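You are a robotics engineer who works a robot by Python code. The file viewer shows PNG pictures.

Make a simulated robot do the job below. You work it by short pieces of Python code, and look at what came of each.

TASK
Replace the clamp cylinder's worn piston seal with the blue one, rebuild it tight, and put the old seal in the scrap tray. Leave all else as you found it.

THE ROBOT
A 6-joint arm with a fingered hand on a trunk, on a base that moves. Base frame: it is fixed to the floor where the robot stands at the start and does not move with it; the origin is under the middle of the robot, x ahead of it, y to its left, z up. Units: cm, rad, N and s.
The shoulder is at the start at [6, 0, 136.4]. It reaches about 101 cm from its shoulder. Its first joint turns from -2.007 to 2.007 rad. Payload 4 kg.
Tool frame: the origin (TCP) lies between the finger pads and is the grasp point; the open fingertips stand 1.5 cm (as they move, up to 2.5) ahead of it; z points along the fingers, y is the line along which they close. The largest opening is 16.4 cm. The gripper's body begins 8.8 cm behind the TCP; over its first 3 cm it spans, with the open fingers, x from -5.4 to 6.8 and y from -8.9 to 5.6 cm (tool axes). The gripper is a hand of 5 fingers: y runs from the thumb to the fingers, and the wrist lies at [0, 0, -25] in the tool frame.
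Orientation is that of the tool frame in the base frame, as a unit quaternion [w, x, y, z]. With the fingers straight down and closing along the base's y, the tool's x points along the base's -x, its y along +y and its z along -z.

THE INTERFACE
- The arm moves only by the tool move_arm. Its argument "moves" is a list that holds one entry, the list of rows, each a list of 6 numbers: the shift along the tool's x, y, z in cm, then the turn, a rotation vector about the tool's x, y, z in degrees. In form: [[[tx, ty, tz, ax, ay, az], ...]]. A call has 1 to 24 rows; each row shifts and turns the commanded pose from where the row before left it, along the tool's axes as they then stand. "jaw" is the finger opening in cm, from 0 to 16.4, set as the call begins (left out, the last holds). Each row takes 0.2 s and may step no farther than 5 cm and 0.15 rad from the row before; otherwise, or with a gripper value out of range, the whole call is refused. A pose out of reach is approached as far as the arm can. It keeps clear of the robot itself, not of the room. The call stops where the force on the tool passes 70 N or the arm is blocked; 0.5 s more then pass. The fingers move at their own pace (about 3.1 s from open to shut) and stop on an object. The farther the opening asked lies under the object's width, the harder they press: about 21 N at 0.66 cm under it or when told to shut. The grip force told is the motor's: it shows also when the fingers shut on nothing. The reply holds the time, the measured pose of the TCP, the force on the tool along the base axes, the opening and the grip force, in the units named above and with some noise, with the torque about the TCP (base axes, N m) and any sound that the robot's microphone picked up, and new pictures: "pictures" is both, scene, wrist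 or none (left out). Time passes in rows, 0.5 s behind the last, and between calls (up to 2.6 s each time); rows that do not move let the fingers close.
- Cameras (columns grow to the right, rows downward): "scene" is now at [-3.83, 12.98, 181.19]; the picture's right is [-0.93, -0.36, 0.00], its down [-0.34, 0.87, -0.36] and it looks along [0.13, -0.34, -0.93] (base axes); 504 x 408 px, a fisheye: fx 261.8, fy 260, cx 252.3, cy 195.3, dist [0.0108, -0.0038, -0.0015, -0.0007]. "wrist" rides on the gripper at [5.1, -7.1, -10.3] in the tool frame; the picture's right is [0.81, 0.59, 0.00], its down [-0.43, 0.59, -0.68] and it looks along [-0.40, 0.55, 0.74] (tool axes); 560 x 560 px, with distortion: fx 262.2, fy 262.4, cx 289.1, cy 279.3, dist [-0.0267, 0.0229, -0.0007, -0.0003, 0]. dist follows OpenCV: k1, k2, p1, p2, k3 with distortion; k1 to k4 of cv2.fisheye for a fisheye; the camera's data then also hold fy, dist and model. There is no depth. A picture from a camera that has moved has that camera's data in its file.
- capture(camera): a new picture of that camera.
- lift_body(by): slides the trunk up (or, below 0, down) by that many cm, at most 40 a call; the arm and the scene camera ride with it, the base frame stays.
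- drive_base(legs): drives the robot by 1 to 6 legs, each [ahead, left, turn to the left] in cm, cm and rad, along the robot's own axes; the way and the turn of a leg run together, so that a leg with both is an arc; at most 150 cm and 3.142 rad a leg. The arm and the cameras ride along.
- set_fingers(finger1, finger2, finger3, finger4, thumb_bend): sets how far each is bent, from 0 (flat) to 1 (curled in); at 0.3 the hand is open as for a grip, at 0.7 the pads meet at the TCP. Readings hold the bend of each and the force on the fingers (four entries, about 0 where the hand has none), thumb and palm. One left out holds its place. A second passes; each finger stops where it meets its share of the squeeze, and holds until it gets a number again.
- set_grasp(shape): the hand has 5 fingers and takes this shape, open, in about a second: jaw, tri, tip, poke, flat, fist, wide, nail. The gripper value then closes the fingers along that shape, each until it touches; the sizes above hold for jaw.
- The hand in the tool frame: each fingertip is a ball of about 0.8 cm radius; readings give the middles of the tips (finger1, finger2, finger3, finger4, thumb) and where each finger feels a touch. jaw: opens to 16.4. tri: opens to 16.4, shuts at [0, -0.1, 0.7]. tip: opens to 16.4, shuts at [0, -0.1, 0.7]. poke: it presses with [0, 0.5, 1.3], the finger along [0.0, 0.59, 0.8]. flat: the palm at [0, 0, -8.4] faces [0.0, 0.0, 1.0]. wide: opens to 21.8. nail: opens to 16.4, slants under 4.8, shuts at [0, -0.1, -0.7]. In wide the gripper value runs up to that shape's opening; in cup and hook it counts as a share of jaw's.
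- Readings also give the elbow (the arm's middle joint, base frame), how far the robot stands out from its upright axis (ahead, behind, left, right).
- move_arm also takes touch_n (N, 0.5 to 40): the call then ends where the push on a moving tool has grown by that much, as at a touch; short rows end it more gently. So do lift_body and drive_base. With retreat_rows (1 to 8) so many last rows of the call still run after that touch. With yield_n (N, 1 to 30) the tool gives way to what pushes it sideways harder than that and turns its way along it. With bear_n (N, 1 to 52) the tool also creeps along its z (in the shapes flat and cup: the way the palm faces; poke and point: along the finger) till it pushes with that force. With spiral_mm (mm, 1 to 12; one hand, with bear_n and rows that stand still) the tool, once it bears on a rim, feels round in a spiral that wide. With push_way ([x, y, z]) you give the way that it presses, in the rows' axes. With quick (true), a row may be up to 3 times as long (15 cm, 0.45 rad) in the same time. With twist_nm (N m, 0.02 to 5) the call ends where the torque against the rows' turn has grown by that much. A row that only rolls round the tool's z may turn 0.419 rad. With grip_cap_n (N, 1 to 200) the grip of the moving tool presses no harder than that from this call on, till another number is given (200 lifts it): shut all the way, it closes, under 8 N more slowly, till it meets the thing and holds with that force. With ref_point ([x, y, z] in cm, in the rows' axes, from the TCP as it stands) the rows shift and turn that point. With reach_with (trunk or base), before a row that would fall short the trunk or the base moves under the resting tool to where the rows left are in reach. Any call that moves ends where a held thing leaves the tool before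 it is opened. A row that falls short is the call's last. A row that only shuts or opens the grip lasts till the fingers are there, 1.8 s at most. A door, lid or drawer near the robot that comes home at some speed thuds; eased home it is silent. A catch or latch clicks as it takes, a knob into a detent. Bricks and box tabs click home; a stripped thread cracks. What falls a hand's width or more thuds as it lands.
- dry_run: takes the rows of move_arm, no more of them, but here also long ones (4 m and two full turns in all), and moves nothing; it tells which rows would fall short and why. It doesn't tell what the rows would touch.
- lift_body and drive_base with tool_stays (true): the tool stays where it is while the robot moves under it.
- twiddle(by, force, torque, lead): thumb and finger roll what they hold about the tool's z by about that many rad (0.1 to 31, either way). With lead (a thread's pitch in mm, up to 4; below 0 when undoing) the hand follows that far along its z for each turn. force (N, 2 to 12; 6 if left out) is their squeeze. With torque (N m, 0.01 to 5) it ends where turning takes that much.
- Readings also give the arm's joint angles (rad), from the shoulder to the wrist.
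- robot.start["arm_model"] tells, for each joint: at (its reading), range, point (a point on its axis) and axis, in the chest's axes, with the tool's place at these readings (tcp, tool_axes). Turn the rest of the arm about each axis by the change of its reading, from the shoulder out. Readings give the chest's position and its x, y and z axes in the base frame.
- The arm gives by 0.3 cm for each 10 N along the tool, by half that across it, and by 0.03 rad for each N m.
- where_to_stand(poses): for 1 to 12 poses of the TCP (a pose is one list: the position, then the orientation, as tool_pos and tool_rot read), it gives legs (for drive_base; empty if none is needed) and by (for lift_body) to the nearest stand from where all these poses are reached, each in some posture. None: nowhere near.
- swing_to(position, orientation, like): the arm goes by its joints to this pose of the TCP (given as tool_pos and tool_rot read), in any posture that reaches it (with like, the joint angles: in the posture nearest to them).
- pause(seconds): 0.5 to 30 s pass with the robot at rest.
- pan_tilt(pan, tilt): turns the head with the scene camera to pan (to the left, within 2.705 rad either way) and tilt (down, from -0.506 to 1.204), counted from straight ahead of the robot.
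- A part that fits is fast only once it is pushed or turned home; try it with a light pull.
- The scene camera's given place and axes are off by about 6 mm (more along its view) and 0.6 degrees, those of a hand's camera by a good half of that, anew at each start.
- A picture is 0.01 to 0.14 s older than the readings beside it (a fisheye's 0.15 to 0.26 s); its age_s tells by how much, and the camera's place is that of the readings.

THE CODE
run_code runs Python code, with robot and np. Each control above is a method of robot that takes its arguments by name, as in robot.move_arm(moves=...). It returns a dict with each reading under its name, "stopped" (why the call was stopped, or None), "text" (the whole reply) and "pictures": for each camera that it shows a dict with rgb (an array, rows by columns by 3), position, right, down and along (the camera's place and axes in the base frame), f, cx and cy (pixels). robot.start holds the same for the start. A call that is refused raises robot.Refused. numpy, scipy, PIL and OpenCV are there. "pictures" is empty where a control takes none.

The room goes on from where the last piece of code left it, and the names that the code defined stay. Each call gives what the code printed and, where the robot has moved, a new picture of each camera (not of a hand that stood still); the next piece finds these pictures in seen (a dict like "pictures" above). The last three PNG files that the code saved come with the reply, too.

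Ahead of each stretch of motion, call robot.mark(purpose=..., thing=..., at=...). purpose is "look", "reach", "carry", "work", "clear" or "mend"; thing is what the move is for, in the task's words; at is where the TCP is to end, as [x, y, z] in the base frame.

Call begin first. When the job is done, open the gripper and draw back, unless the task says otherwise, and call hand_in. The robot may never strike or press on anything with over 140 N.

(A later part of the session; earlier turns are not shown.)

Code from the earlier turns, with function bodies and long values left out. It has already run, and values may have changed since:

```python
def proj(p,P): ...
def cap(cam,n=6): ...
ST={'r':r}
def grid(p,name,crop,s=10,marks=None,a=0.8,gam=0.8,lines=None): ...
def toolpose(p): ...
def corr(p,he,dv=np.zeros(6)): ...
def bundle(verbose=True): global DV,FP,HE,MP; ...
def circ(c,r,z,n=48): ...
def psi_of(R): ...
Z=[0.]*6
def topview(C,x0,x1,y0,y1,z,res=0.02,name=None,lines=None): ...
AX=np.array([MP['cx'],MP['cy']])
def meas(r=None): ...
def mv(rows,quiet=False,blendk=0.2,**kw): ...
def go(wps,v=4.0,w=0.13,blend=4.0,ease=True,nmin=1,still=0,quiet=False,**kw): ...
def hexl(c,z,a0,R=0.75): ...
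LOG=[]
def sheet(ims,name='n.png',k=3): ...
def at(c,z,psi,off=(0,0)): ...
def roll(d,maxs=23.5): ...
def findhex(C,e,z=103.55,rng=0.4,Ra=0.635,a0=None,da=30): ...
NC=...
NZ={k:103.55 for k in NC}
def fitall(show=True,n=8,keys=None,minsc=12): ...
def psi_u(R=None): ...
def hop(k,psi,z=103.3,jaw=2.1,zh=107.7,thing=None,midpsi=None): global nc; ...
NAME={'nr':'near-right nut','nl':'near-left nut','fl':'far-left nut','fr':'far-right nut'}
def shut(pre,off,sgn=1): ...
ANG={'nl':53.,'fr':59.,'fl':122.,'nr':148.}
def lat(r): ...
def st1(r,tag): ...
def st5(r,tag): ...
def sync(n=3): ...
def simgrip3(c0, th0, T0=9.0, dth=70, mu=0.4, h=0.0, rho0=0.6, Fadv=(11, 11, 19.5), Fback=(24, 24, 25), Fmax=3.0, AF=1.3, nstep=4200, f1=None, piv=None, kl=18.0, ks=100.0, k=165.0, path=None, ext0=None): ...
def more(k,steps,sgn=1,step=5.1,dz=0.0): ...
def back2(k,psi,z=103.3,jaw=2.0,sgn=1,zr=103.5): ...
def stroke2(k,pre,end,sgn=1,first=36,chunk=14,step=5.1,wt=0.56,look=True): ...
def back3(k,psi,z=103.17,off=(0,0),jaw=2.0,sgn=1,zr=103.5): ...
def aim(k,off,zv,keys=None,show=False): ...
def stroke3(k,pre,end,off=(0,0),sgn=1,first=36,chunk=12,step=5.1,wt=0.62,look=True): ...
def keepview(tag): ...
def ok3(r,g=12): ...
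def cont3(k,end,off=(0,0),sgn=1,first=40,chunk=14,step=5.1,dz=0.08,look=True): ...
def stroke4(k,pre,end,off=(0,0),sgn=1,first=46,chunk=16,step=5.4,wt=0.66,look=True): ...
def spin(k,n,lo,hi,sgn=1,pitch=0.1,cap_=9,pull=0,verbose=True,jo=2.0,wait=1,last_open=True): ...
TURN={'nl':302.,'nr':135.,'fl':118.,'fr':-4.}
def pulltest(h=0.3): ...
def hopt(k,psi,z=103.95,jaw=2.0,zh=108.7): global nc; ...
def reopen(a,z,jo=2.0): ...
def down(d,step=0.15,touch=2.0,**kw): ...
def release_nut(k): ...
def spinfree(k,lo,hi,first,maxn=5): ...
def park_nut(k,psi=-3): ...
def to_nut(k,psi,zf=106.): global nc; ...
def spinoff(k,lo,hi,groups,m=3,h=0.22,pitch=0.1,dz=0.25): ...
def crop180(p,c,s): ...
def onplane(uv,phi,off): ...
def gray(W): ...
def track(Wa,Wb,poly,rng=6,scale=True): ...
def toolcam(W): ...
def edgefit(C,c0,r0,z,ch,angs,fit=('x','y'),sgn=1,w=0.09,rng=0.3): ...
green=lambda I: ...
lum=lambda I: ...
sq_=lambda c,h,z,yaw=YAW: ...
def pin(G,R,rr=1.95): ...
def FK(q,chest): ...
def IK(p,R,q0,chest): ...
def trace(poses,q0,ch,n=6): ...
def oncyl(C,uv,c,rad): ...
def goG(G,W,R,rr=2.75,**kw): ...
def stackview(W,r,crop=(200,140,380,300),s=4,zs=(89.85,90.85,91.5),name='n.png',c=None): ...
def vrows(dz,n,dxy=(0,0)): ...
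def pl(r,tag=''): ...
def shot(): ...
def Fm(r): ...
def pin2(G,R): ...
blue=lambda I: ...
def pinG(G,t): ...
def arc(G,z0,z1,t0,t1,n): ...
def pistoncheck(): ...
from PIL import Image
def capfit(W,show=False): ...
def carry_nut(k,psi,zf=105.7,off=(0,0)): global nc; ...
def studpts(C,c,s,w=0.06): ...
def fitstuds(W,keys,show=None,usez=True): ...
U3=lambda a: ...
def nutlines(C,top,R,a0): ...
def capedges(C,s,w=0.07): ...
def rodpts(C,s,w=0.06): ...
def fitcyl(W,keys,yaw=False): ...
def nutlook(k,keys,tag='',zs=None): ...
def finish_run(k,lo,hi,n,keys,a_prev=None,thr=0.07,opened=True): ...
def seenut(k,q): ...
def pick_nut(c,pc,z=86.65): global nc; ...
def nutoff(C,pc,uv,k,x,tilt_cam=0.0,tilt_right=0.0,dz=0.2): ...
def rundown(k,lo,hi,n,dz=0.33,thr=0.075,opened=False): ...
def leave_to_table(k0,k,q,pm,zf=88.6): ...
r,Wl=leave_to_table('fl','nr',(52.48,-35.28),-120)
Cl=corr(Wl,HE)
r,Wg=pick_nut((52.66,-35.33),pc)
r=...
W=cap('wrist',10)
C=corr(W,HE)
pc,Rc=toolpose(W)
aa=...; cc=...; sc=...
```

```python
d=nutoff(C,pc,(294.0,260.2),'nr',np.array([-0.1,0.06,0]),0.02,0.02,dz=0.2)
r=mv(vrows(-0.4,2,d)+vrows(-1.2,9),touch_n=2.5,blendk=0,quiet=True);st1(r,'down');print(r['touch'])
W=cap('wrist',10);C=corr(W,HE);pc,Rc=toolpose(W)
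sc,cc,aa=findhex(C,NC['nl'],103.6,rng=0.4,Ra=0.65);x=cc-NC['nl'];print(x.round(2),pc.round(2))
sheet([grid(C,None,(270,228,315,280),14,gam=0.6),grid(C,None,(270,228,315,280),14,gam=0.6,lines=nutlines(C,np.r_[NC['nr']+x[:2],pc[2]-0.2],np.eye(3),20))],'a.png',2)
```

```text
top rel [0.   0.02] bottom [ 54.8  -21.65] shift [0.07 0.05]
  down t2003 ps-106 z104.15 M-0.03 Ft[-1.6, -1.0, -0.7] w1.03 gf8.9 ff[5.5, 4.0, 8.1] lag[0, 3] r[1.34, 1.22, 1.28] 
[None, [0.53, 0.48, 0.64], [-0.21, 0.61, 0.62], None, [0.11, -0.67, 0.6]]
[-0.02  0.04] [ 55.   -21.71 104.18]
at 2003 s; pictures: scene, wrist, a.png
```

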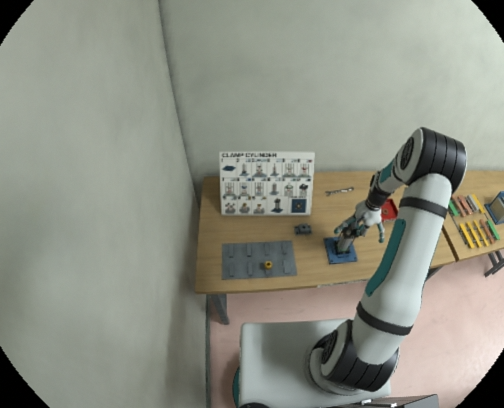

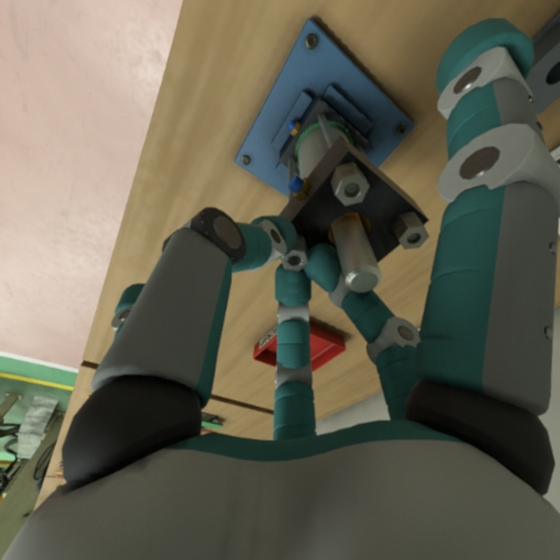

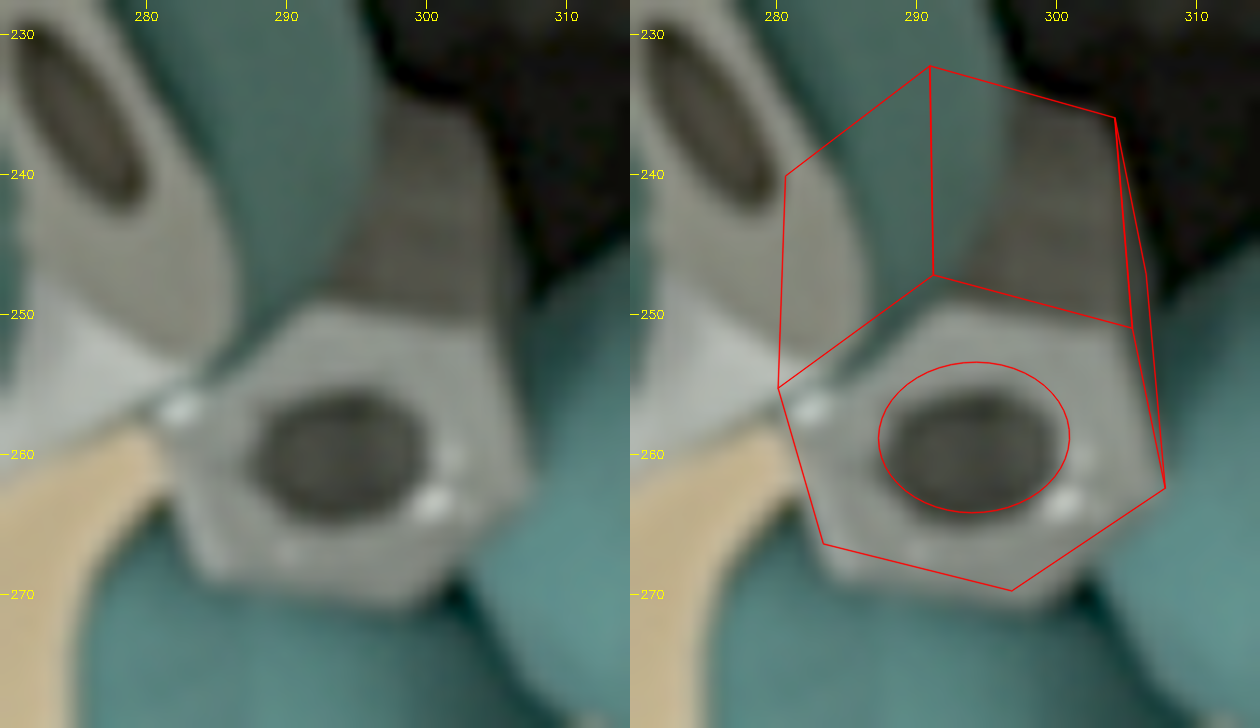

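```python
k='nr';lo,hi=-181,-106;NZ[k]=103.95;TURN[k]=0;nc=NC[k].copy()
robot.mark(purpose='work',thing=NAME[k]+' (run down)',at=[float(nc[0]),float(nc[1]),104.1])
r=mv([[0,0,0.08,0,0,0]]+roll(lo-psi_u(),20.5),quiet=True,blendk=0);st1(r,'s0');TURN[k]+=66
if not r['stopped']:
    r,ok=rundown(k,lo,hi,3,dz=0.3)
    if ok:
        r,F=pulltest(0.22)
        if F<-1.5: r,ok=rundown(k,lo,hi,19,dz=0.3)
```

```text
s0 t2004 ps-181 z104.12 M0.01 Ft[-0.9, 1.3, 2.6] w0.98 gf9.1 ff[5.3, 3.9, 7.6] lag[5, -1] r[1.3, 1.13, 1.28] 
  nr 131 t2008 ps-181 z104.27 M-0.01 Ft[-1.2, -0.8, -0.2] w0.96 gf6.1 ff[5.1, 3.7, 7.0] lag[2, 1] r[1.4, 1.29, 1.22] 
  nr 197 t2013 ps-181 z104.23 M0.03 Ft[-0.5, 0.3, 0.0] w0.9 gf9.1 ff[4.5, 5.6, 8.1] lag[1, -4] r[1.3, 1.36, 1.19] 
  nr 262 t2017 ps-181 z104.18 M-0.03 Ft[-1.1, -0.6, -0.1] w0.76 gf6.2 ff[5.2, 6.5, 9.3] lag[3, -2] r[1.24, 1.22, 1.32] 
  pull t2018 ps-181 z104.31 M0.02 Ft[0.3, -0.5, 3.4] w0.8 gf9.1 ff[4.7, 5.2, 7.8] lag[3, -2] r[1.24, 1.22, 1.32] 
   mean F [-0.59  0.13 -3.19] [None, [0.38, 0.62, 0.71], [-0.36, 0.48, 0.68], None, [0.0, -0.79, 0.69]]
  nr 328 t2022 ps-181 z104.11 M0.00 Ft[-1.4, -0.4, 0.4] w0.98 gf8.9 ff[5.2, 4.4, 8.7] lag[2, -2] r[1.36, 1.24, 1.22] 
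  nr 393 t2026 ps-181 z104.17 M0.01 Ft[-3.0, 0.6, -0.2] w1.0 gf8.7 ff[5.4, 4.5, 7.8] lag[1, -3] r[1.32, 1.13, 1.22] 
  nr 458 t2031 ps-181 z104.13 M-0.01 Ft[-0.2, 0.7, -0.5] w1.05 gf8.7 ff[5.3, 4.8, 8.1] lag[0, 2] r[1.32, 1.38, 1.32] 
  nr 524 t2036 ps-181 z104.17 M-0.01 Ft[-0.2, -1.2, 0.6] w0.86 gf9.4 ff[3.9, 5.0, 8.6] lag[1, 4] r[1.23, 1.27, 1.25] 
  nr 589 t2041 ps-181 z104.08 M-0.01 Ft[-0.9, -0.7, -0.4] w0.74 gf9.4 ff[6.5, 4.7, 9.9] lag[4, -1] r[1.29, 1.1, 1.19] 
  nr 654 t2045 ps-181 z104.07 M-0.01 Ft[-1.3, -0.4, 0.4] w0.9 gf9.3 ff[5.8, 4.0, 8.7] lag[3, -1] r[1.31, 1.33, 1.16] 
  nr 720 t2049 ps-181 z103.98 M0.02 Ft[-1.2, -0.4, -0.5] w1.19 gf9.2 ff[5.3, 4.3, 7.3] lag[1, -6] r[1.34, 1.23, 1.37] 
  nr 785 t2054 ps-181 z104.02 M0.02 Ft[-1.1, -0.4, 0.4] w1.06 gf8.9 ff[5.0, 5.0, 7.9] lag[2, 2] r[1.38, 1.33, 1.24] 
  nr 851 t2058 ps-181 z104.00 M0.00 Ft[-0.5, -0.4, 0.4] w1.14 gf8.7 ff[4.7, 4.9, 6.7] lag[-2, 5] r[1.15, 1.26, 1.27] 
  nr 916 t2062 ps-181 z103.99 M0.02 Ft[2.5, -0.7, 1.0] w1.07 gf6.0 ff[5.0, 5.3, 7.3] lag[-6, -4] r[1.13, 1.28, 1.25] 
  nr 981 t2067 ps-181 z103.94 M0.00 Ft[-0.5, 0.2, -0.9] w0.81 gf6.0 ff[4.5, 4.3, 8.0] lag[-2, -3] r[1.23, 1.22, 1.28] 
  nr 1047 t2071 ps-181 z104.00 M-0.01 Ft[-0.6, -0.7, -0.1] w0.88 gf9.0 ff[6.3, 4.0, 9.1] lag[2, 3] r[1.3, 1.27, 1.2] 
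  nr 1112 t2076 ps-181 z103.87 M-0.03 Ft[-0.6, 0.1, 0.6] w0.89 gf9.2 ff[6.9, 3.9, 8.9] lag[-1, -4] r[1.37, 1.36, 1.2] 
  nr 1178 t2080 ps-181 z103.88 M0.06 Ft[-1.7, 0.2, -0.0] w1.0 gf9.1 ff[4.9, 3.5, 8.1] lag[6, -3] r[1.27, 1.16, 1.33] 
  nr 1243 t2085 ps-181 z103.92 M0.09 Ft[2.0, 0.1, 0.5] w0.92 gf9.8 ff[4.9, 7.2, 7.7] lag[-7, -14] r[1.18, 1.27, 1.18]
at 2085 s; pictures: scene, wrist
```

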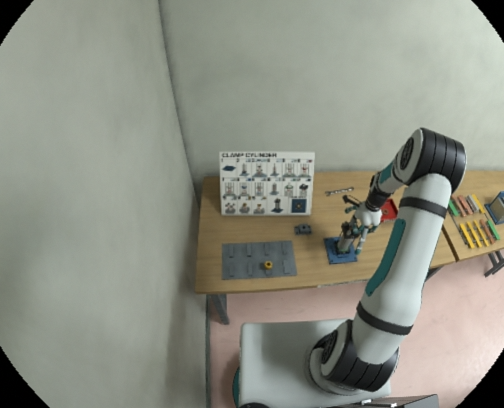

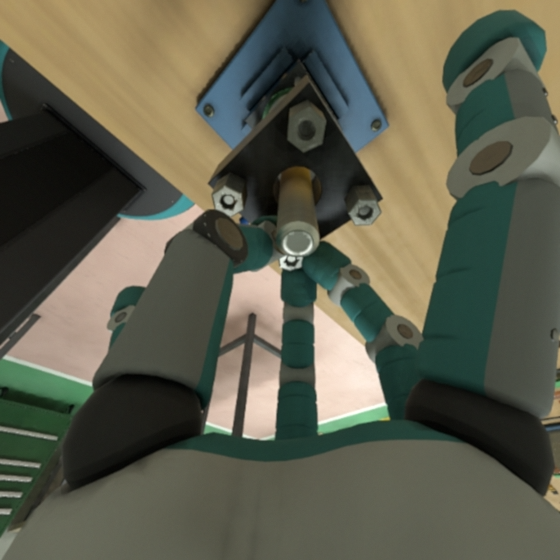

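```python
out=[];last=None
for tag,r in LOG:
    if r['time_s']>900: break
    p,R=meas(r);kk=min(NC,key=lambda k:np.linalg.norm(NC[k]-p[:2]))
    if np.linalg.norm(NC[kk]-p[:2])>1 or r['grasp_force']<12: continue
    t=r['time_s']
    if last is None or t-last[0]>4 or kk!=last[1] or tag=='grip': out.append(f"\n{kk} t{t:.0f} z{p[2]:.2f}:")
    out.append(f" [{psi_of(R):.0f} M{-r['moment'][2]*100:.0f} w{r['grip_width']*100:.0f} L{sum(lat(r))}]");last=(t,kk)
s=''.join(out);print(len(s));print(s[-9000:])
```

```text
4322

nl t196 z105.35: [-55 M3 w0 L4]
nl t205 z104.45: [-55 M2 w773 L-10] [-55 M8 w769 L-171]
nr t268 z103.81: [-175 M3 w138 L-3] [-161 M7 w131 L10] [-147 M-1 w130 L-13] [-157 M-6 w131 L-20] [-167 M-11 w134 L-18]
nr t277 z103.77: [-170 M2 w136 L4] [-170 M1 w134 L3] [-170 M-0 w133 L-1] [-162 M6 w127 L5] [-154 M5 w126 L10] [-154 M1 w130 L10] [-154 M2 w129 L-13]
nr t327 z104.95: [-49 M2 w59 L8] [-49 M-2 w59 L8] [-49 M-2 w0 L13] [-49 M-0 w0 L18] [-49 M-4 w0 L18] [-49 M-3 w0 L18] [-49 M-6 w0 L18] [-25 M9 w0 L53] [-25 M4 w0 L53]
nr t369 z103.82: [-174 M-6 w130 L6] [-132 M9 w141 L12]
nl t379 z103.75: [-47 M2 w150 L9] [-23 M15 w143 L35] [-7 M8 w146 L-12]
nl t397 z103.24: [-26 M8 w85 L14] [-12 M13 w84 L22] [1 M10 w77 L31] [7 M19 w82 L21] [12 M19 w83 L21] [15 M25 w82 L21]
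nl t407 z103.17: [-56 M-1 w93 L1]
nl t408 z103.18: [-56 M1 w92 L1] [-28 M14 w91 L24] [-14 M13 w89 L12] [-0 M14 w90 L14] [14 M18 w93 L11] [17 M-11 w91 L-20]
nl t418 z103.28: [-62 M3 w85 L6] [-42 M15 w91 L18] [-32 M18 w91 L21] [-16 M16 w91 L9] [-0 M15 w90 L6]
fr t428 z103.18: [-95 M1 w81 L8] [-71 M7 w80 L31] [-57 M15 w84 L29] [-41 M14 w79 L25] [-23 M13 w79 L34]
nr t442 z103.17: [-154 M4 w87 L14] [-138 M17 w84 L17] [-124 M12 w83 L12] [-112 M10 w83 L3]
nr t450 z102.84: [176 M-0 w82 L0] [-112 M3 w76 L5]
nr t455 z103.02: [176 M2 w0 L15] [-112 M-2 w0 L9]
nl t468 z103.26: [-50 M-1 w69 L2] [-34 M9 w66 L11] [-22 M7 w66 L19] [-10 M11 w65 L21]
nl t478 z103.30: [-62 M-1 w62 L10] [-44 M13 w56 L33] [-35 M13 w60 L35] [-26 M8 w59 L43]
nl t490 z103.12: [86 M5 w71 L7] [130 M9 w67 L34] [141 M26 w61 L37] [151 M20 w66 L25] [159 M10 w66 L-46]
nl t505 z103.32: [124 M5 w87 L14] [140 M7 w79 L20] [158 M18 w72 L24]
fr t518 z103.11: [178 M10 w100 L17] [-173 M11 w97 L15] [-164 M12 w95 L3]
fr t527 z103.08: [120 M-3 w86 L-4]
fr t527 z103.08: [120 M-3 w86 L-4] [165 M4 w82 L40] [177 M20 w81 L41] [-174 M11 w81 L27] [-166 M36 w69 L12]
fr t539 z103.27: [120 M-7 w68 L-5]
fr t539 z103.27: [120 M-7 w68 L-5] [169 M1 w56 L46] [169 M7 w454 L39] [169 M13 w285 L37]
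fl t566 z103.18: [-143 M2 w58 L10] [-119 M8 w58 L31] [-111 M16 w58 L33] [-103 M18 w55 L30] [-91 M8 w55 L6]
fl t578 z103.25: [-143 M4 w93 L4] [-111 M1 w92 L1] [-77 M2 w92 L-2]
fr t589 z103.28: [-94 M4 w81 L7] [-73 M5 w78 L31] [-66 M13 w71 L32] [-59 M19 w77 L32] [-49 M16 w79 L25]
fr t603 z103.17: [-100 M1 w73 L1]
fr t603 z103.17: [-100 M1 w73 L1] [-67 M12 w76 L31] [-61 M20 w80 L31] [-55 M21 w81 L31] [-47 M-2 w79 L-31]
nl t616 z103.23: [-53 M3 w72 L5] [-26 M7 w68 L20] [-14 M20 w72 L23] [-0 M17 w71 L16] [12 M10 w70 L-35]
nl t628 z103.22: [-54 M1 w76 L6] [-19 M12 w78 L24] [-6 M17 w72 L34] [5 M4 w67 L-3] [5 M-2 w0 L-122] [5 M-1 w0 L-140]
nl t640 z103.10: [-55 M1 w88 L6] [13 M23 w75 L15]
nl t649 z103.34: [-57 M1 w88 L3] [-17 M9 w89 L22] [-5 M19 w88 L17] [4 M12 w88 L-22] [13 M4 w85 L-13]
nl t660 z103.09: [-39 M6 w95 L7] [-17 M10 w94 L23] [-11 M14 w90 L24] [-5 M15 w95 L4] [1 M14 w96 L4] [7 M15 w95 L-8] [13 M8 w96 L-9]
nl t682 z103.83: [-53 M8 w92 L6] [-45 M9 w91 L2]
nl t692 z103.81: [-36 M47 w226 L16]
nl t699 z103.85: [-69 M-0 w87 L-41] [-54 M6 w86 L-14] [-42 M19 w92 L-33]
nl t715 z103.91: [-41 M8 w71 L8]
nl t722 z103.84: [-50 M11 w193 L17] [-50 M-2 w188 L0] [-50 M2 w182 L6] [-50 M-0 w182 L6]
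nl t738 z103.98: [-64 M4 w87 L5] [7 M12 w93 L30]
nl t754 z103.43: [-63 M-4 w51 L3] [-23 M10 w45 L32] [-13 M14 w45 L32] [-3 M14 w48 L33] [6 M16 w48 L12] [14 M17 w47 L12]
nl t766 z103.26: [-63 M-1 w41 L-1]
nl t770 z103.29: [-63 M-1 w33 L10]
nl t778 z103.33: [-60 M1 w76 L14] [-24 M11 w78 L34] [-10 M10 w78 L12] [4 M18 w77 L22] [15 M15 w72 L15]
fr t791 z103.38: [-100 M-2 w45 L0] [-66 M2 w8 L29]
fr t799 z103.21: [-100 M-0 w76 L4] [-66 M9 w77 L29] [-55 M17 w76 L26] [-44 M15 w62 L28] [-33 M4 w69 L-43] [-22 M7 w70 L-22]
fr t812 z103.32: [-99 M1 w63 L0] [-67 M1 w1 L22]
nl t822 z103.24: [87 M3 w70 L-1] [123 M13 w70 L27] [135 M8 w71 L27] [147 M19 w78 L15] [158 M16 w78 L-24]
nl t836 z103.39: [131 M9 w65 L32] [145 M9 w61 L26] [159 M14 w62 L22] [166 M17 w64 L15]
fr t849 z103.50: [119 M-0 w70 L-2] [165 M11 w71 L27] [180 M18 w66 L0] [-165 M16 w66 L-15]
fr t861 z103.33: [165 M7 w82 L13] [180 M19 w80 L12] [-165 M10 w76 L19]
nl t872 z103.40: [-64 M-0 w71 L-6] [-18 M15 w69 L18] [-2 M7 w69 L10] [14 M-0 w71 L-8]
fr t886 z103.32: [-96 M-0 w73 L-3] [-63 M8 w62 L25] [-51 M17 w63 L31] [-39 M12 w62 L29] [-27 M3 w69 L-39]
at 2085 s; pictures: none, as the robot has not moved
```

```python
for k in NZ: NZ[k]=103.57
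k='nr';nc=NC[k].copy()
robot.mark(purpose='reach',thing=NAME[k],at=[float(nc[0]),float(nc[1]),103.2])
r=mv([[0,0,0,0,0,-3],[0,0,0,0,0,-5]],jaw=2.1,quiet=True,blendk=0)
r=go([at(nc,104.7,-146)],v=0.5,w=0.14,quiet=True);st1(r,'mid')
pt,Rc,ang,x=fitall(n=8);print(pt.round(2),ang,x.round(2))
r=robot.set_grasp(shape='nail');ST['r']=r;st1(r,'nail')
r=mv([Z]*11,jaw=2.1,grip_cap_n=200,quiet=True,blendk=0.2);st1(r,'narrow')
```

```text
mid t2087 ps-146 z104.74 M-0.02 Ft[-0.1, -0.3, -0.4] w2.11 gf0.0 ff[0.1, 0.0, 0.0] lag[2, -3] r[1.82, 1.82, 1.92] 
[ 54.97 -21.68 104.75] {'nr': 0, 'nl': 54, 'fl': 50, 'fr': 26} [-0.08  0.02 -0.06]
  nail t2088 ps-146 z104.78 M0.00 Ft[0.3, 0.7, 0.7] w15.57 gf0.1 ff[0.1, 0.0, 0.1] lag[0, 0] r[8.64, 8.64, 8.79] 
  narrow t2093 ps-146 z104.78 M-0.04 Ft[-1.1, -1.1, 0.0] w2.08 gf0.1 ff[0.0, 0.0, 0.0] lag[-2, -3] r[1.86, 1.8, 1.96]
at 2093 s; pictures: scene, wrist, n.png
```

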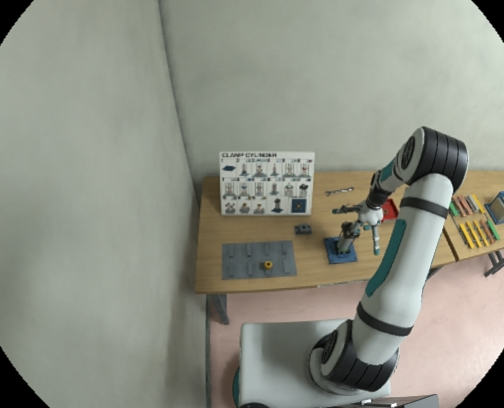

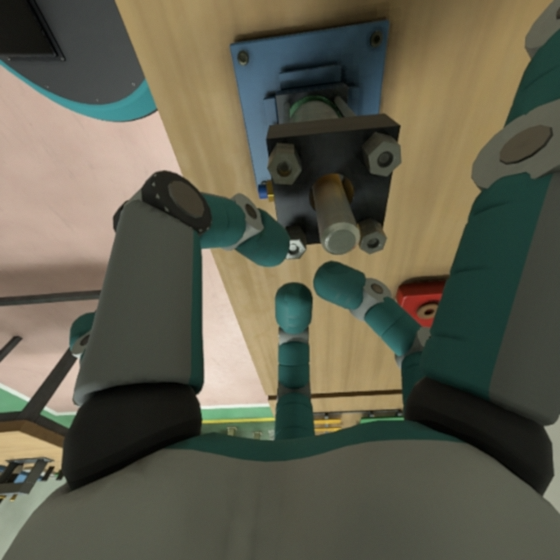

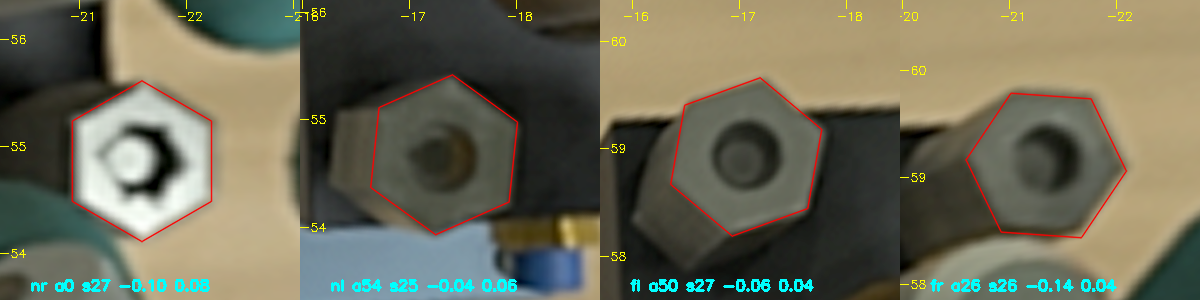

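```python
ANG.update(nr=0.,nl=53.,fl=48.,fr=26.);ANG0=dict(ANG)
robot.mark(purpose='reach',thing=NAME[k],at=[float(nc[0]),float(nc[1]),103.2])
r=go([at(nc,103.9,-124),at(nc,103.22,-117)],v=0.7,w=0.14,blend=0.2,quiet=True,still=1);st1(r,'on')
pre,ang=aim(k,(0,0),103.1)
r,ims=stroke4(k,pre,-186,sgn=-1,first=36,chunk=12,step=6.0)
if ims: sheet(ims,'a.png',4)
```

```text
on t2094 ps-117 z103.27 M-0.01 Ft[-0.0, -0.9, 0.1] w2.08 gf0.2 ff[0.0, 0.1, 0.1] lag[-2, -3] r[1.86, 1.8, 1.96] 
  vis [ 54.99 -21.58 103.09] {'nr': 2, 'nl': 50, 'fl': 46, 'fr': 24} pre [-0.08  0.01 -0.01]
  grip t2097 ps-117 z103.30 M-0.05 Ft[-0.2, 0.1, -1.8] w0.88 gf20.8 ff[10.8, 9.9, 16.1] lag[-3, -2] r[1.25, 1.23, 1.17] 
  run t2099 ps-153 z103.34 M0.09 Ft[0.0, -0.9, -0.6] w0.78 gf21.4 ff[13.2, 9.8, 18.1] lag[-5, -3] r[1.4, 1.1, 1.17] 
  tw t2100 ps-165 z103.34 M0.10 Ft[0.2, 0.1, 0.6] w0.78 gf20.8 ff[13.1, 10.4, 18.1] lag[-5, -3] r[1.4, 1.1, 1.17] 
  tw t2101 ps-177 z103.38 M0.10 Ft[0.9, -1.8, -0.1] w0.78 gf20.7 ff[13.0, 9.9, 19.0] lag[-5, -11] r[1.4, 1.14, 1.16] 
  tw t2101 ps-186 z103.38 M0.11 Ft[-0.4, -1.9, -2.3] w0.77 gf20.9 ff[12.0, 11.0, 19.9] lag[-2, -4] r[1.27, 1.15, 1.16]
at 2101 s; pictures: scene, wrist, a.png
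```

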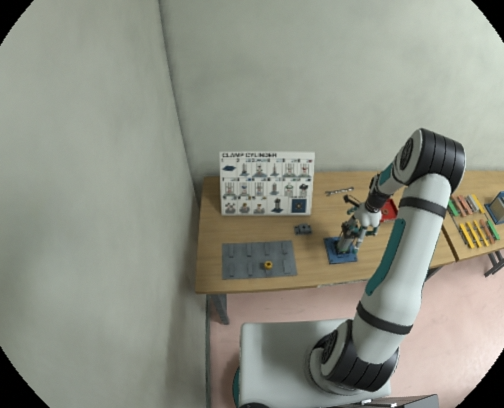

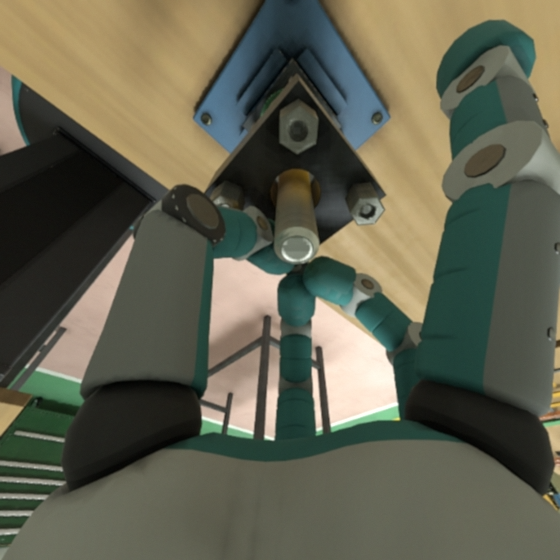

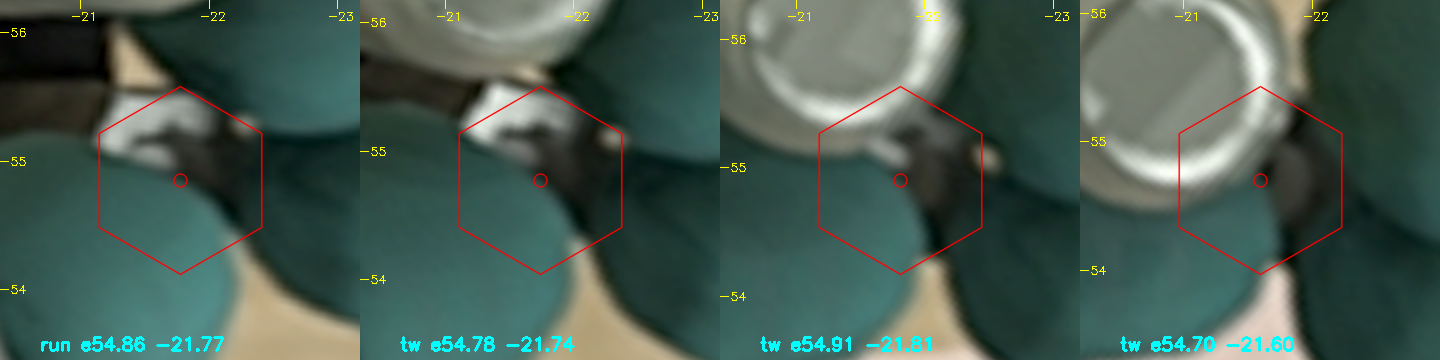

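```python
r=back3(k,-116,z=103.22,sgn=-1)
pre,ang=aim(k,(0,0),103.1,show=True)
```

```text
back t2105 ps-116 z103.11 M-0.01 Ft[-0.9, -0.1, 1.0] w1.92 gf0.1 ff[0.0, 0.0, 0.0] lag[0, -2] r[1.77, 1.81, 1.82] 
  vis [ 54.93 -21.64 103.2 ] {'nr': 22, 'nl': 52, 'fl': 46, 'fr': 26} pre [0.   0.04 0.1 ]
at 2105 s; pictures: scene, wrist, n.png
```

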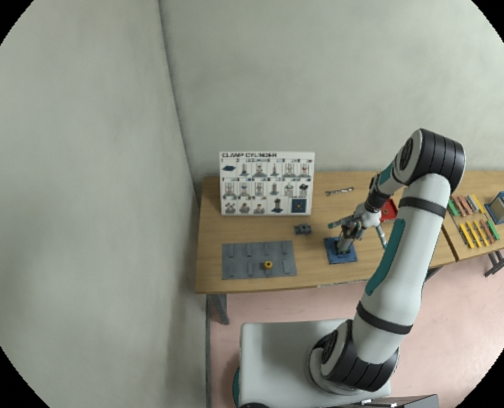

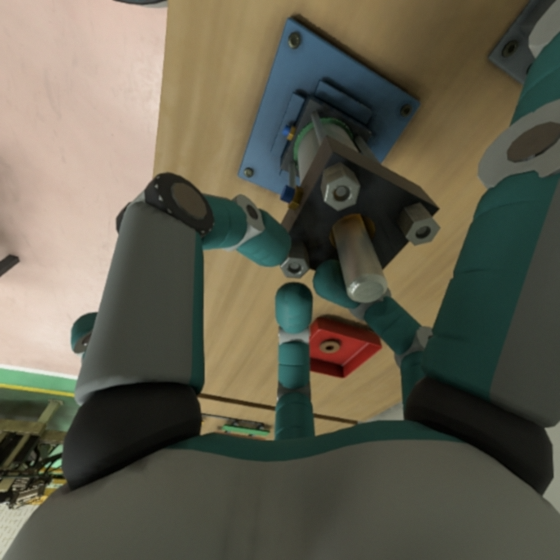

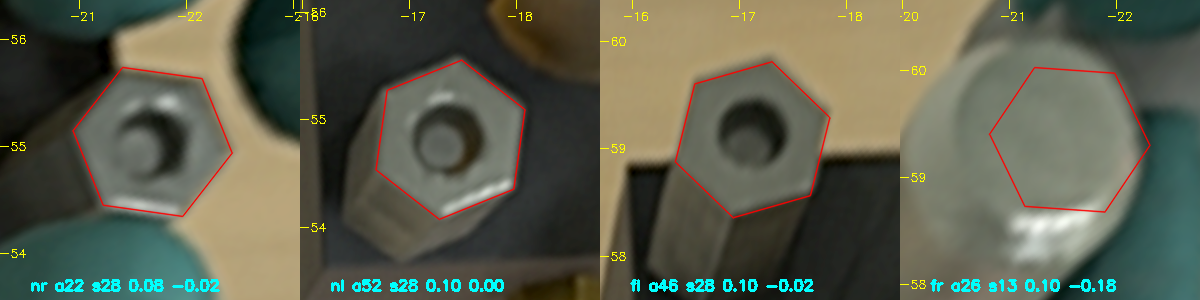

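```python
ANG['nr']=-38.
pre[2]=0.03
r,ims=stroke4(k,pre,-186,sgn=-1,first=34,chunk=12,step=6.0,look=False)
```

```text
grip t2108 ps-116 z103.36 M0.00 Ft[-0.9, -1.0, -2.0] w0.67 gf20.6 ff[11.5, 8.9, 17.3] lag[-7, 1] r[1.34, 1.22, 1.2] 
  run t2109 ps-150 z103.40 M0.11 Ft[-0.3, -0.9, -7.9] w0.68 gf21.0 ff[12.9, 13.7, 23.1] lag[-13, -14] r[1.24, 1.39, 1.2] 
  tw t2110 ps-162 z103.38 M0.12 Ft[1.2, -2.0, -5.9] w0.68 gf21.0 ff[12.2, 14.9, 22.3] lag[-20, -9] r[1.28, 1.4, 1.14] 
  tw t2111 ps-174 z103.39 M0.10 Ft[1.1, -2.5, -6.9] w0.67 gf21.0 ff[16.0, 14.7, 22.8] lag[5, -2] r[1.24, 1.35, 1.23] 
  tw t2112 ps-186 z103.41 M0.18 Ft[-0.1, -1.2, -8.3] w0.68 gf21.0 ff[14.5, 13.1, 23.4] lag[11, 5] r[1.23, 1.4, 1.23]
at 2112 s; pictures: scene, wrist
```

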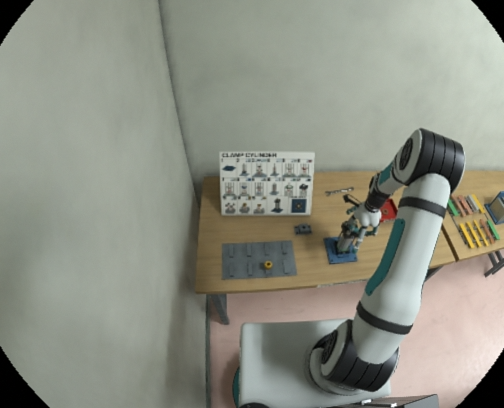

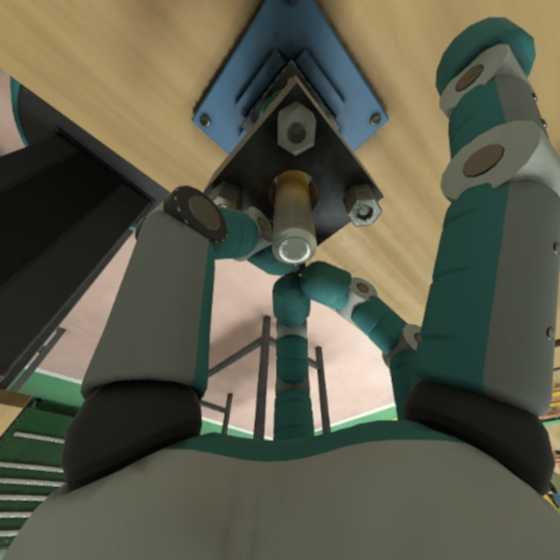

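```python
r=back3(k,-116,z=103.22,sgn=-1)
pre,ang=aim(k,(0,0),103.1,show=True)
```

```text
back t2116 ps-116 z103.18 M0.01 Ft[-0.5, 0.7, -0.3] w2.02 gf0.2 ff[0.0, 0.0, 0.1] lag[-3, -3] r[1.85, 1.77, 1.85] 
  vis [ 54.97 -21.76 103.14] {'nr': 4, 'nl': 54, 'fl': 48, 'fr': 28} pre [ 0.09 -0.04  0.04]
at 2115 s; pictures: scene, wrist, n.png
```

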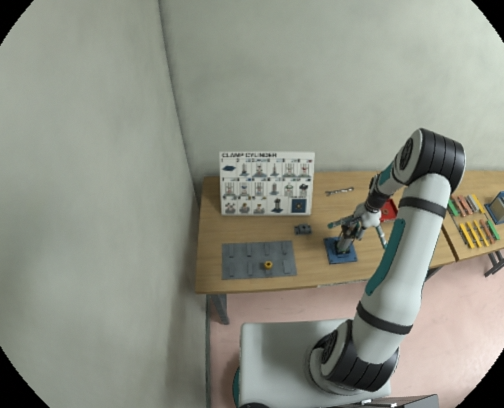

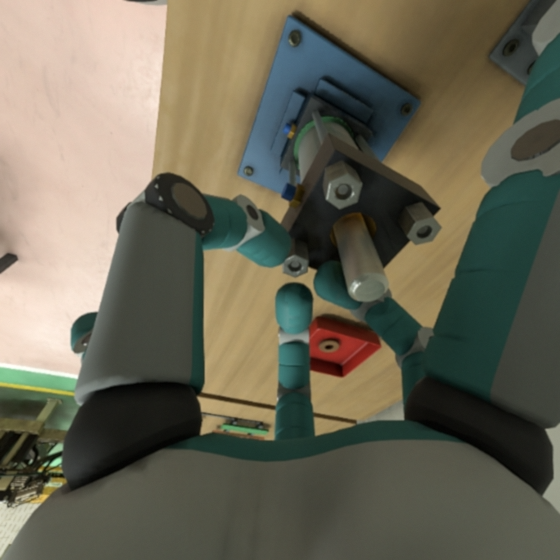

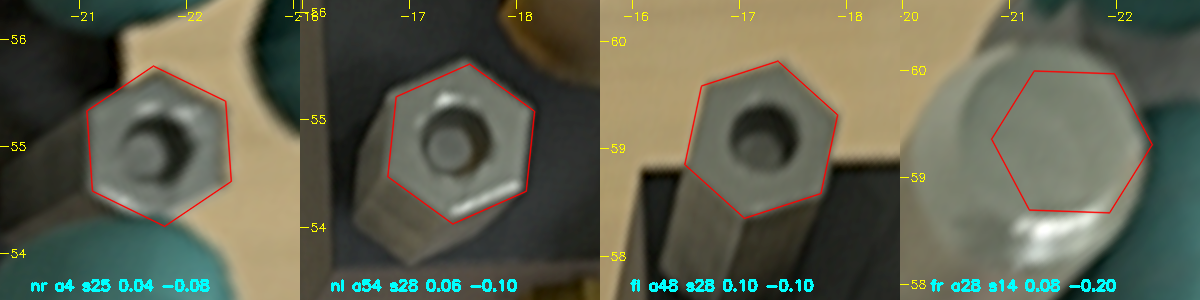

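```python
ANG['nr']=-58.
k='fl'
r=hop(k,-75,z=103.22,midpsi=-122)
pre,ang=aim(k,(0,0),103.1)
r,ims=stroke4(k,pre,-150,sgn=-1,first=40,chunk=12,step=6.0,look=False)
```

```text
at fl t2118.4 p[-0.04, 0.07, 103.23] psi-75 F[0.4, -0.3, 0.0] Mz-0.01 w2.12 gf0.0 ff[0.0, 0.0, 0.0] 
  vis [ 59.27 -17.23 102.9 ] {'nr': 24, 'nl': 38, 'fl': 46, 'fr': 20} pre [ 0.19 -0.2  -0.2 ]
  grip t2121 ps-75 z103.52 M0.07 Ft[2.6, -1.2, -2.0] w0.38 gf20.9 ff[15.9, 0.1, 17.1] lag[1, 10] r[1.23, 0.65, 0.89]
at 2121 s; pictures: scene, wrist
```

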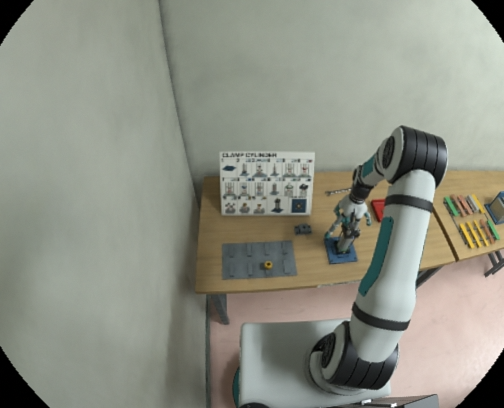

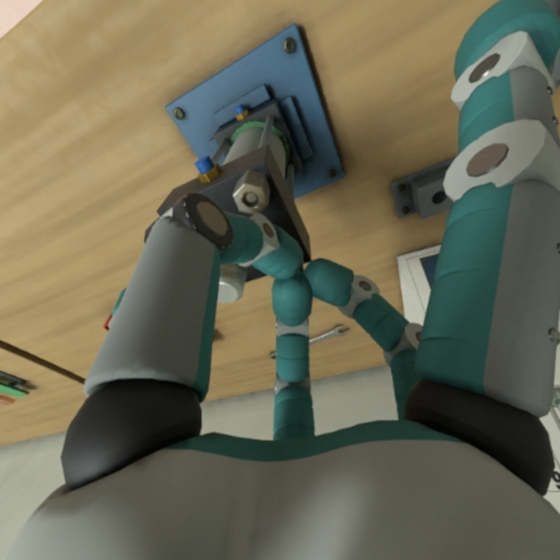

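```python
robot.mark(purpose='mend',thing=NAME[k],at=[float(nc[0]),float(nc[1]),103.2])
r=mv([Z]*3+[[-0.09,0.1,0.1,0,0,0]]*2,jaw=2.1,quiet=True,blendk=0);st1(r,'open')
pre,ang=aim(k,(0,0),103.1,keys=['fl','nl'],show=True)
```

```text
open t2123 ps-75 z103.27 M-0.02 Ft[-0.1, 0.6, -0.3] w1.97 gf0.1 ff[0.0, 0.1, 0.1] lag[2, 1] r[1.8, 1.91, 1.81] 
  vis [ 59.27 -17.28 102.71] {'fl': 48, 'nl': 16} pre [ 0.2 -0.2 -0.2]
at 2123 s; pictures: scene, wrist, n.png
```

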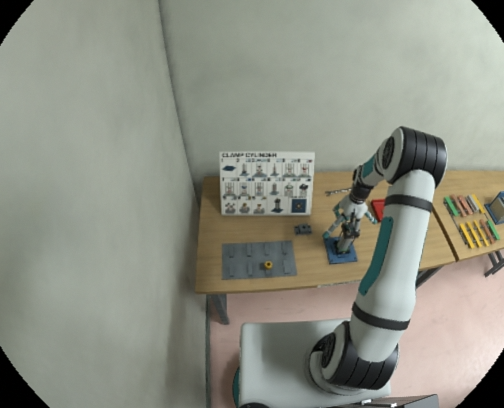

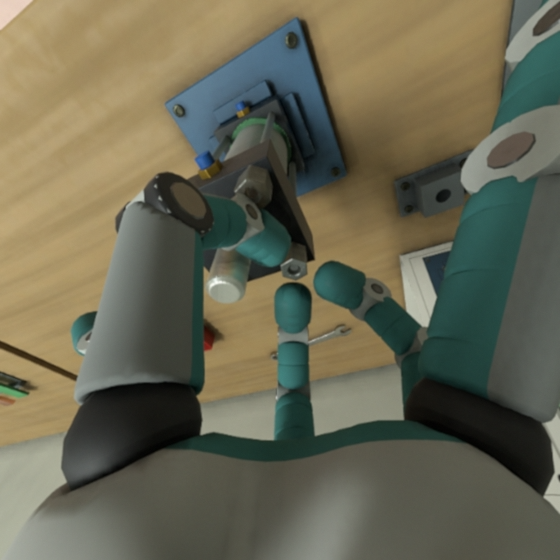

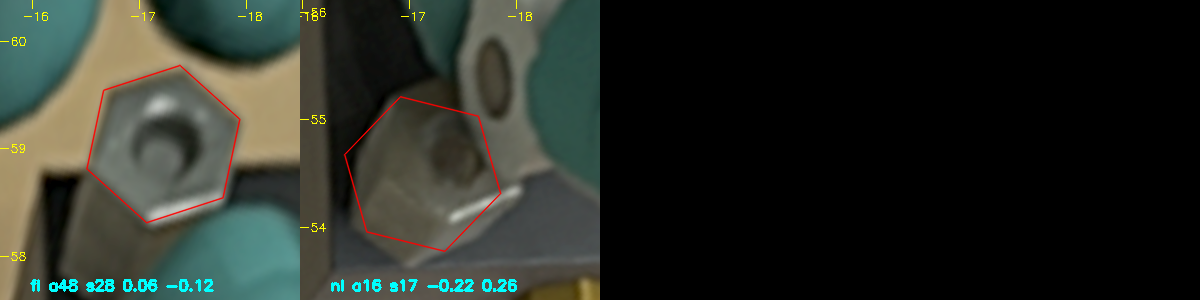

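```python
def aim1(k,zv=103.17,show=False,off=(0,0)):
    W=cap('wrist',10);C=corr(W,HE);pc,Rc=toolpose(W)
    sc,c,a=findhex(C,NC[k],NZ[k],rng=0.45,Ra=0.65)
    d=Rc.T@np.array([*(c-pc[:2]),0]);pre=np.clip([d[0]-off[0],d[1]-off[1],pc[2]-zv],-0.15,0.15)
    print('  aim',k,'tcp',pc.round(2),'nut',(c-NC[k]).round(2),'a',a,'sc',round(sc),'pre',pre.round(2),'delta',round((psi_u()-a+30)%60-30))
    im=topview(C,NC[k][0]-1.4,NC[k][0]+1.4,NC[k][1]-1.4,NC[k][1]+1.4,NZ[k],res=2.8/400,lines=[hexl(c,NZ[k],a,0.75)])[:400,:400].copy()
    if show: Image.fromarray(im).save('n.png')
    if sc<18: pre[:2]=0
    return pre,a,im
pre,a,im=aim1(k)
r,ims=stroke4(k,pre,-150,sgn=-1,first=40,chunk=12,step=6.0,look=False)
r=back3(k,-75,z=103.22,sgn=-1)
pre,a,im=aim1(k,show=True)
```

```text
aim fl tcp [ 58.92 -17.2  103.21] nut [ 0.06 -0.12] a 48 sc 28 pre [-0.06  0.12  0.04] delta -3
  grip t2126 ps-75 z103.38 M0.01 Ft[-0.2, -0.6, -5.2] w0.51 gf17.6 ff[11.7, 9.3, 17.5] lag[-1, 3] r[1.38, 1.29, 1.1] 
  run t2127 ps-115 z103.38 M0.16 Ft[-2.2, -1.1, -10.1] w0.5 gf21.2 ff[15.5, 15.0, 27.2] lag[-10, -9] r[1.46, 1.23, 1.15] 
  tw t2128 ps-127 z103.48 M0.16 Ft[-0.5, -3.4, -9.8] w0.5 gf20.8 ff[13.3, 17.1, 29.2] lag[-9, -15] r[1.32, 1.27, 1.15] 
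  tw t2129 ps-139 z103.48 M0.19 Ft[-0.0, -1.3, -9.2] w0.5 gf20.7 ff[12.3, 18.0, 28.5] lag[-8, -15] r[1.22, 1.27, 1.15] 
  tw t2130 ps-150 z103.33 M0.09 Ft[0.2, -1.3, -8.8] w0.47 gf21.0 ff[14.6, 17.7, 23.6] lag[-8, 8] r[1.22, 1.35, 1.15] 
  back t2134 ps-75 z103.37 M0.01 Ft[0.1, -0.5, 0.8] w2.01 gf0.0 ff[0.0, 0.0, 0.1] lag[3, 0] r[1.8, 1.85, 1.82] 
  aim fl tcp [ 58.84 -17.09 103.21] nut [ 0.   -0.04] a 22 sc 28 pre [-0.08  0.13  0.04] delta 23
at 2134 s; pictures: scene, wrist, n.png
```

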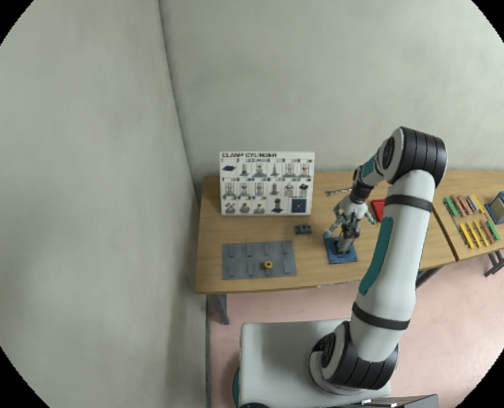

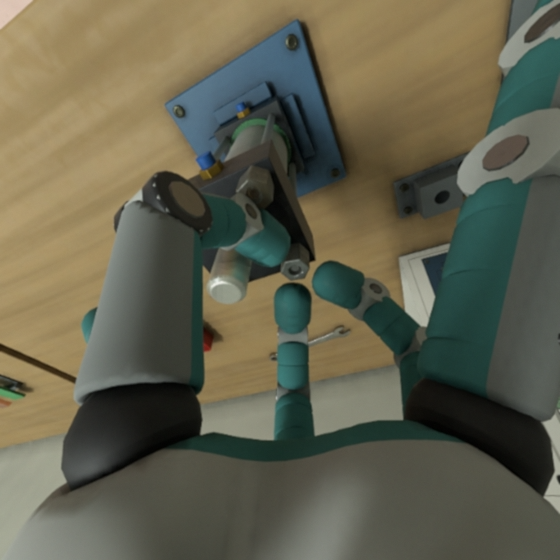

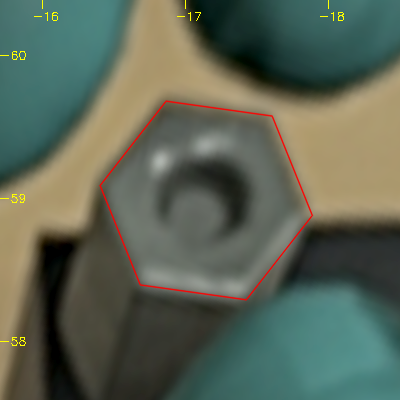

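```python
ANG['fl']=22.
k='fr'
r=hop(k,-31,z=103.2,midpsi=-82)
pre,a,im=aim1(k,103.1);print(a)
r,ims=stroke4(k,pre,-99,sgn=-1,first=36,chunk=11,step=6.0,look=False)
r=back3(k,-31,z=103.2,sgn=-1)
pre,a,im=aim1(k,103.1,show=True)
```

```text
at fr t2136.7 p[-0.04, -0.01, 103.3] psi-31 F[-0.9, 0.3, 0.6] Mz-0.01 w2.01 gf0.1 ff[0.0, 0.1, 0.0] 
  aim fr tcp [ 59.2  -21.45 103.23] nut [ 0.02 -0.04] a 26 sc 28 pre [-0.05  0.07  0.13] delta 3
26
  grip t2139 ps-31 z103.13 M-0.02 Ft[0.3, 0.9, -2.5] w0.85 gf5.0 ff[4.0, 2.8, 4.4] lag[1, 6] r[1.25, 1.26, 1.27] 
  free t2140 ps-34 z103.22 M0.01 Ft[1.5, 0.9, -0.2] w0.86 gf5.0 ff[3.5, 2.4, 3.9] lag[1, 1] r[1.25, 1.28, 1.22] 
  run t2142 ps-67 z103.27 M0.05 Ft[0.3, -2.7, -2.9] w0.89 gf14.1 ff[8.4, 5.7, 12.7] lag[-7, 1] r[1.18, 1.28, 1.22] 
  tw t2142 ps-78 z103.23 M0.05 Ft[0.6, -2.2, -3.1] w0.85 gf20.8 ff[11.0, 10.1, 18.7] lag[-7, 1] r[1.18, 1.28, 1.22] 
  tw t2143 ps-89 z103.23 M0.08 Ft[0.3, -1.3, -2.4] w0.81 gf20.8 ff[12.3, 11.4, 19.6] lag[-7, -6] r[1.18, 1.17, 1.22] 
  tw t2144 ps-99 z103.24 M0.11 Ft[-0.4, -0.9, -2.1] w0.81 gf21.1 ff[12.2, 12.0, 19.4] lag[-7, -6] r[1.18, 1.17, 1.22] 
  back t2147 ps-31 z103.23 M0.02 Ft[0.2, -0.6, 0.5] w1.98 gf0.1 ff[0.0, 0.0, 0.0] lag[-2, 0] r[1.84, 1.91, 1.83] 
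  aim fr tcp [ 59.17 -21.44 103.14] nut [-0.08 -0.02] a 46 sc 27 pre [0.01 0.04 0.04] delta -17
at 2147 s; pictures: scene, wrist, n.png
```

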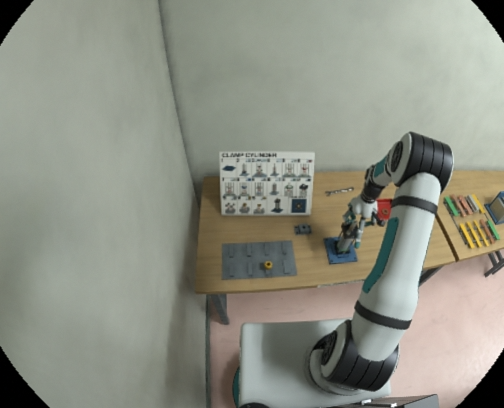

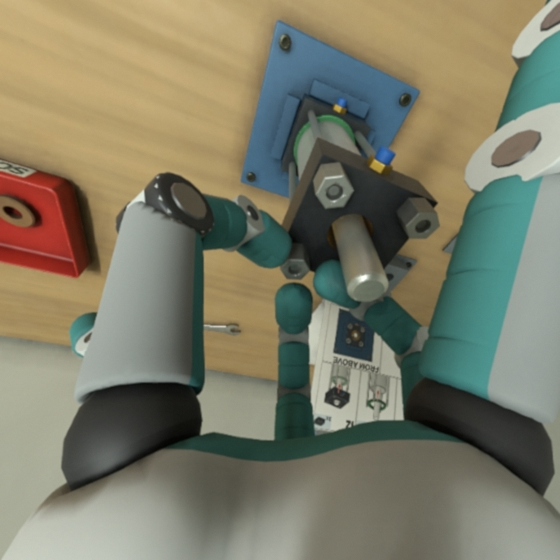

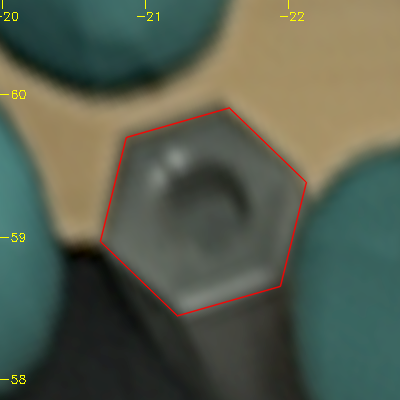

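```python
ANG['fr']=-14.
robot.mark(purpose='reach',thing=NAME[k],at=[float(nc[0]),float(nc[1]),103.2])
r=mv(roll(-13-psi_u(),10),quiet=True,blendk=0)
pre,a,im=aim1(k,103.17)
r,ims=stroke4(k,pre,-99,sgn=-1,first=40,chunk=11.5,step=6.0,look=False)
r=back3(k,-45,z=103.2,sgn=-1)
pre,a,im=aim1(k,103.17,show=True)
```

```text
aim fr tcp [ 59.22 -21.43 103.19] nut [-0.02  0.02] a 48 sc 25 pre [-0.    0.08  0.02] delta -1
  grip t2150 ps-13 z103.25 M0.00 Ft[-0.8, -0.1, -2.7] w0.89 gf4.8 ff[3.6, 3.5, 5.7] lag[1, 0] r[1.3, 1.28, 1.18] 
  free t2152 ps-16 z103.30 M0.03 Ft[-0.3, -1.6, -0.8] w0.77 gf15.4 ff[7.6, 6.5, 12.6] lag[2, -4] r[1.25, 1.25, 1.15] 
  run t2154 ps-53 z103.38 M0.13 Ft[-1.6, -2.4, -2.1] w0.71 gf21.2 ff[10.5, 13.9, 22.2] lag[-10, -12] r[1.26, 1.27, 1.15] 
  tw t2154 ps-65 z103.39 M0.17 Ft[-1.3, -0.7, -2.4] w0.7 gf21.1 ff[10.3, 16.0, 22.8] lag[-9, -12] r[1.22, 1.27, 1.15] 
  tw t2155 ps-76 z103.38 M0.16 Ft[0.1, -1.2, -5.3] w0.71 gf21.3 ff[12.9, 13.3, 22.5] lag[1, 11] r[1.08, 1.27, 1.15] 
  tw t2156 ps-88 z103.37 M0.11 Ft[-0.2, -0.2, -2.7] w0.68 gf21.2 ff[11.9, 12.7, 20.5] lag[3, 1] r[1.29, 1.25, 1.15] 
  tw t2157 ps-99 z103.36 M0.17 Ft[-1.2, 0.1, -2.6] w0.74 gf21.0 ff[12.9, 13.2, 21.1] lag[7, 1] r[1.26, 1.25, 1.15] 
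  back t2160 ps-45 z103.24 M0.04 Ft[0.1, -0.1, -0.7] w1.94 gf0.0 ff[0.0, 0.0, 0.0] lag[1, 0] r[1.81, 1.75, 1.82] 
  aim fr tcp [ 59.22 -21.43 103.27] nut [ 0.04 -0.1 ] a 26 sc 28 pre [-0.09  0.02  0.1 ] delta -11
at 2159 s; pictures: scene, wrist, n.png
```

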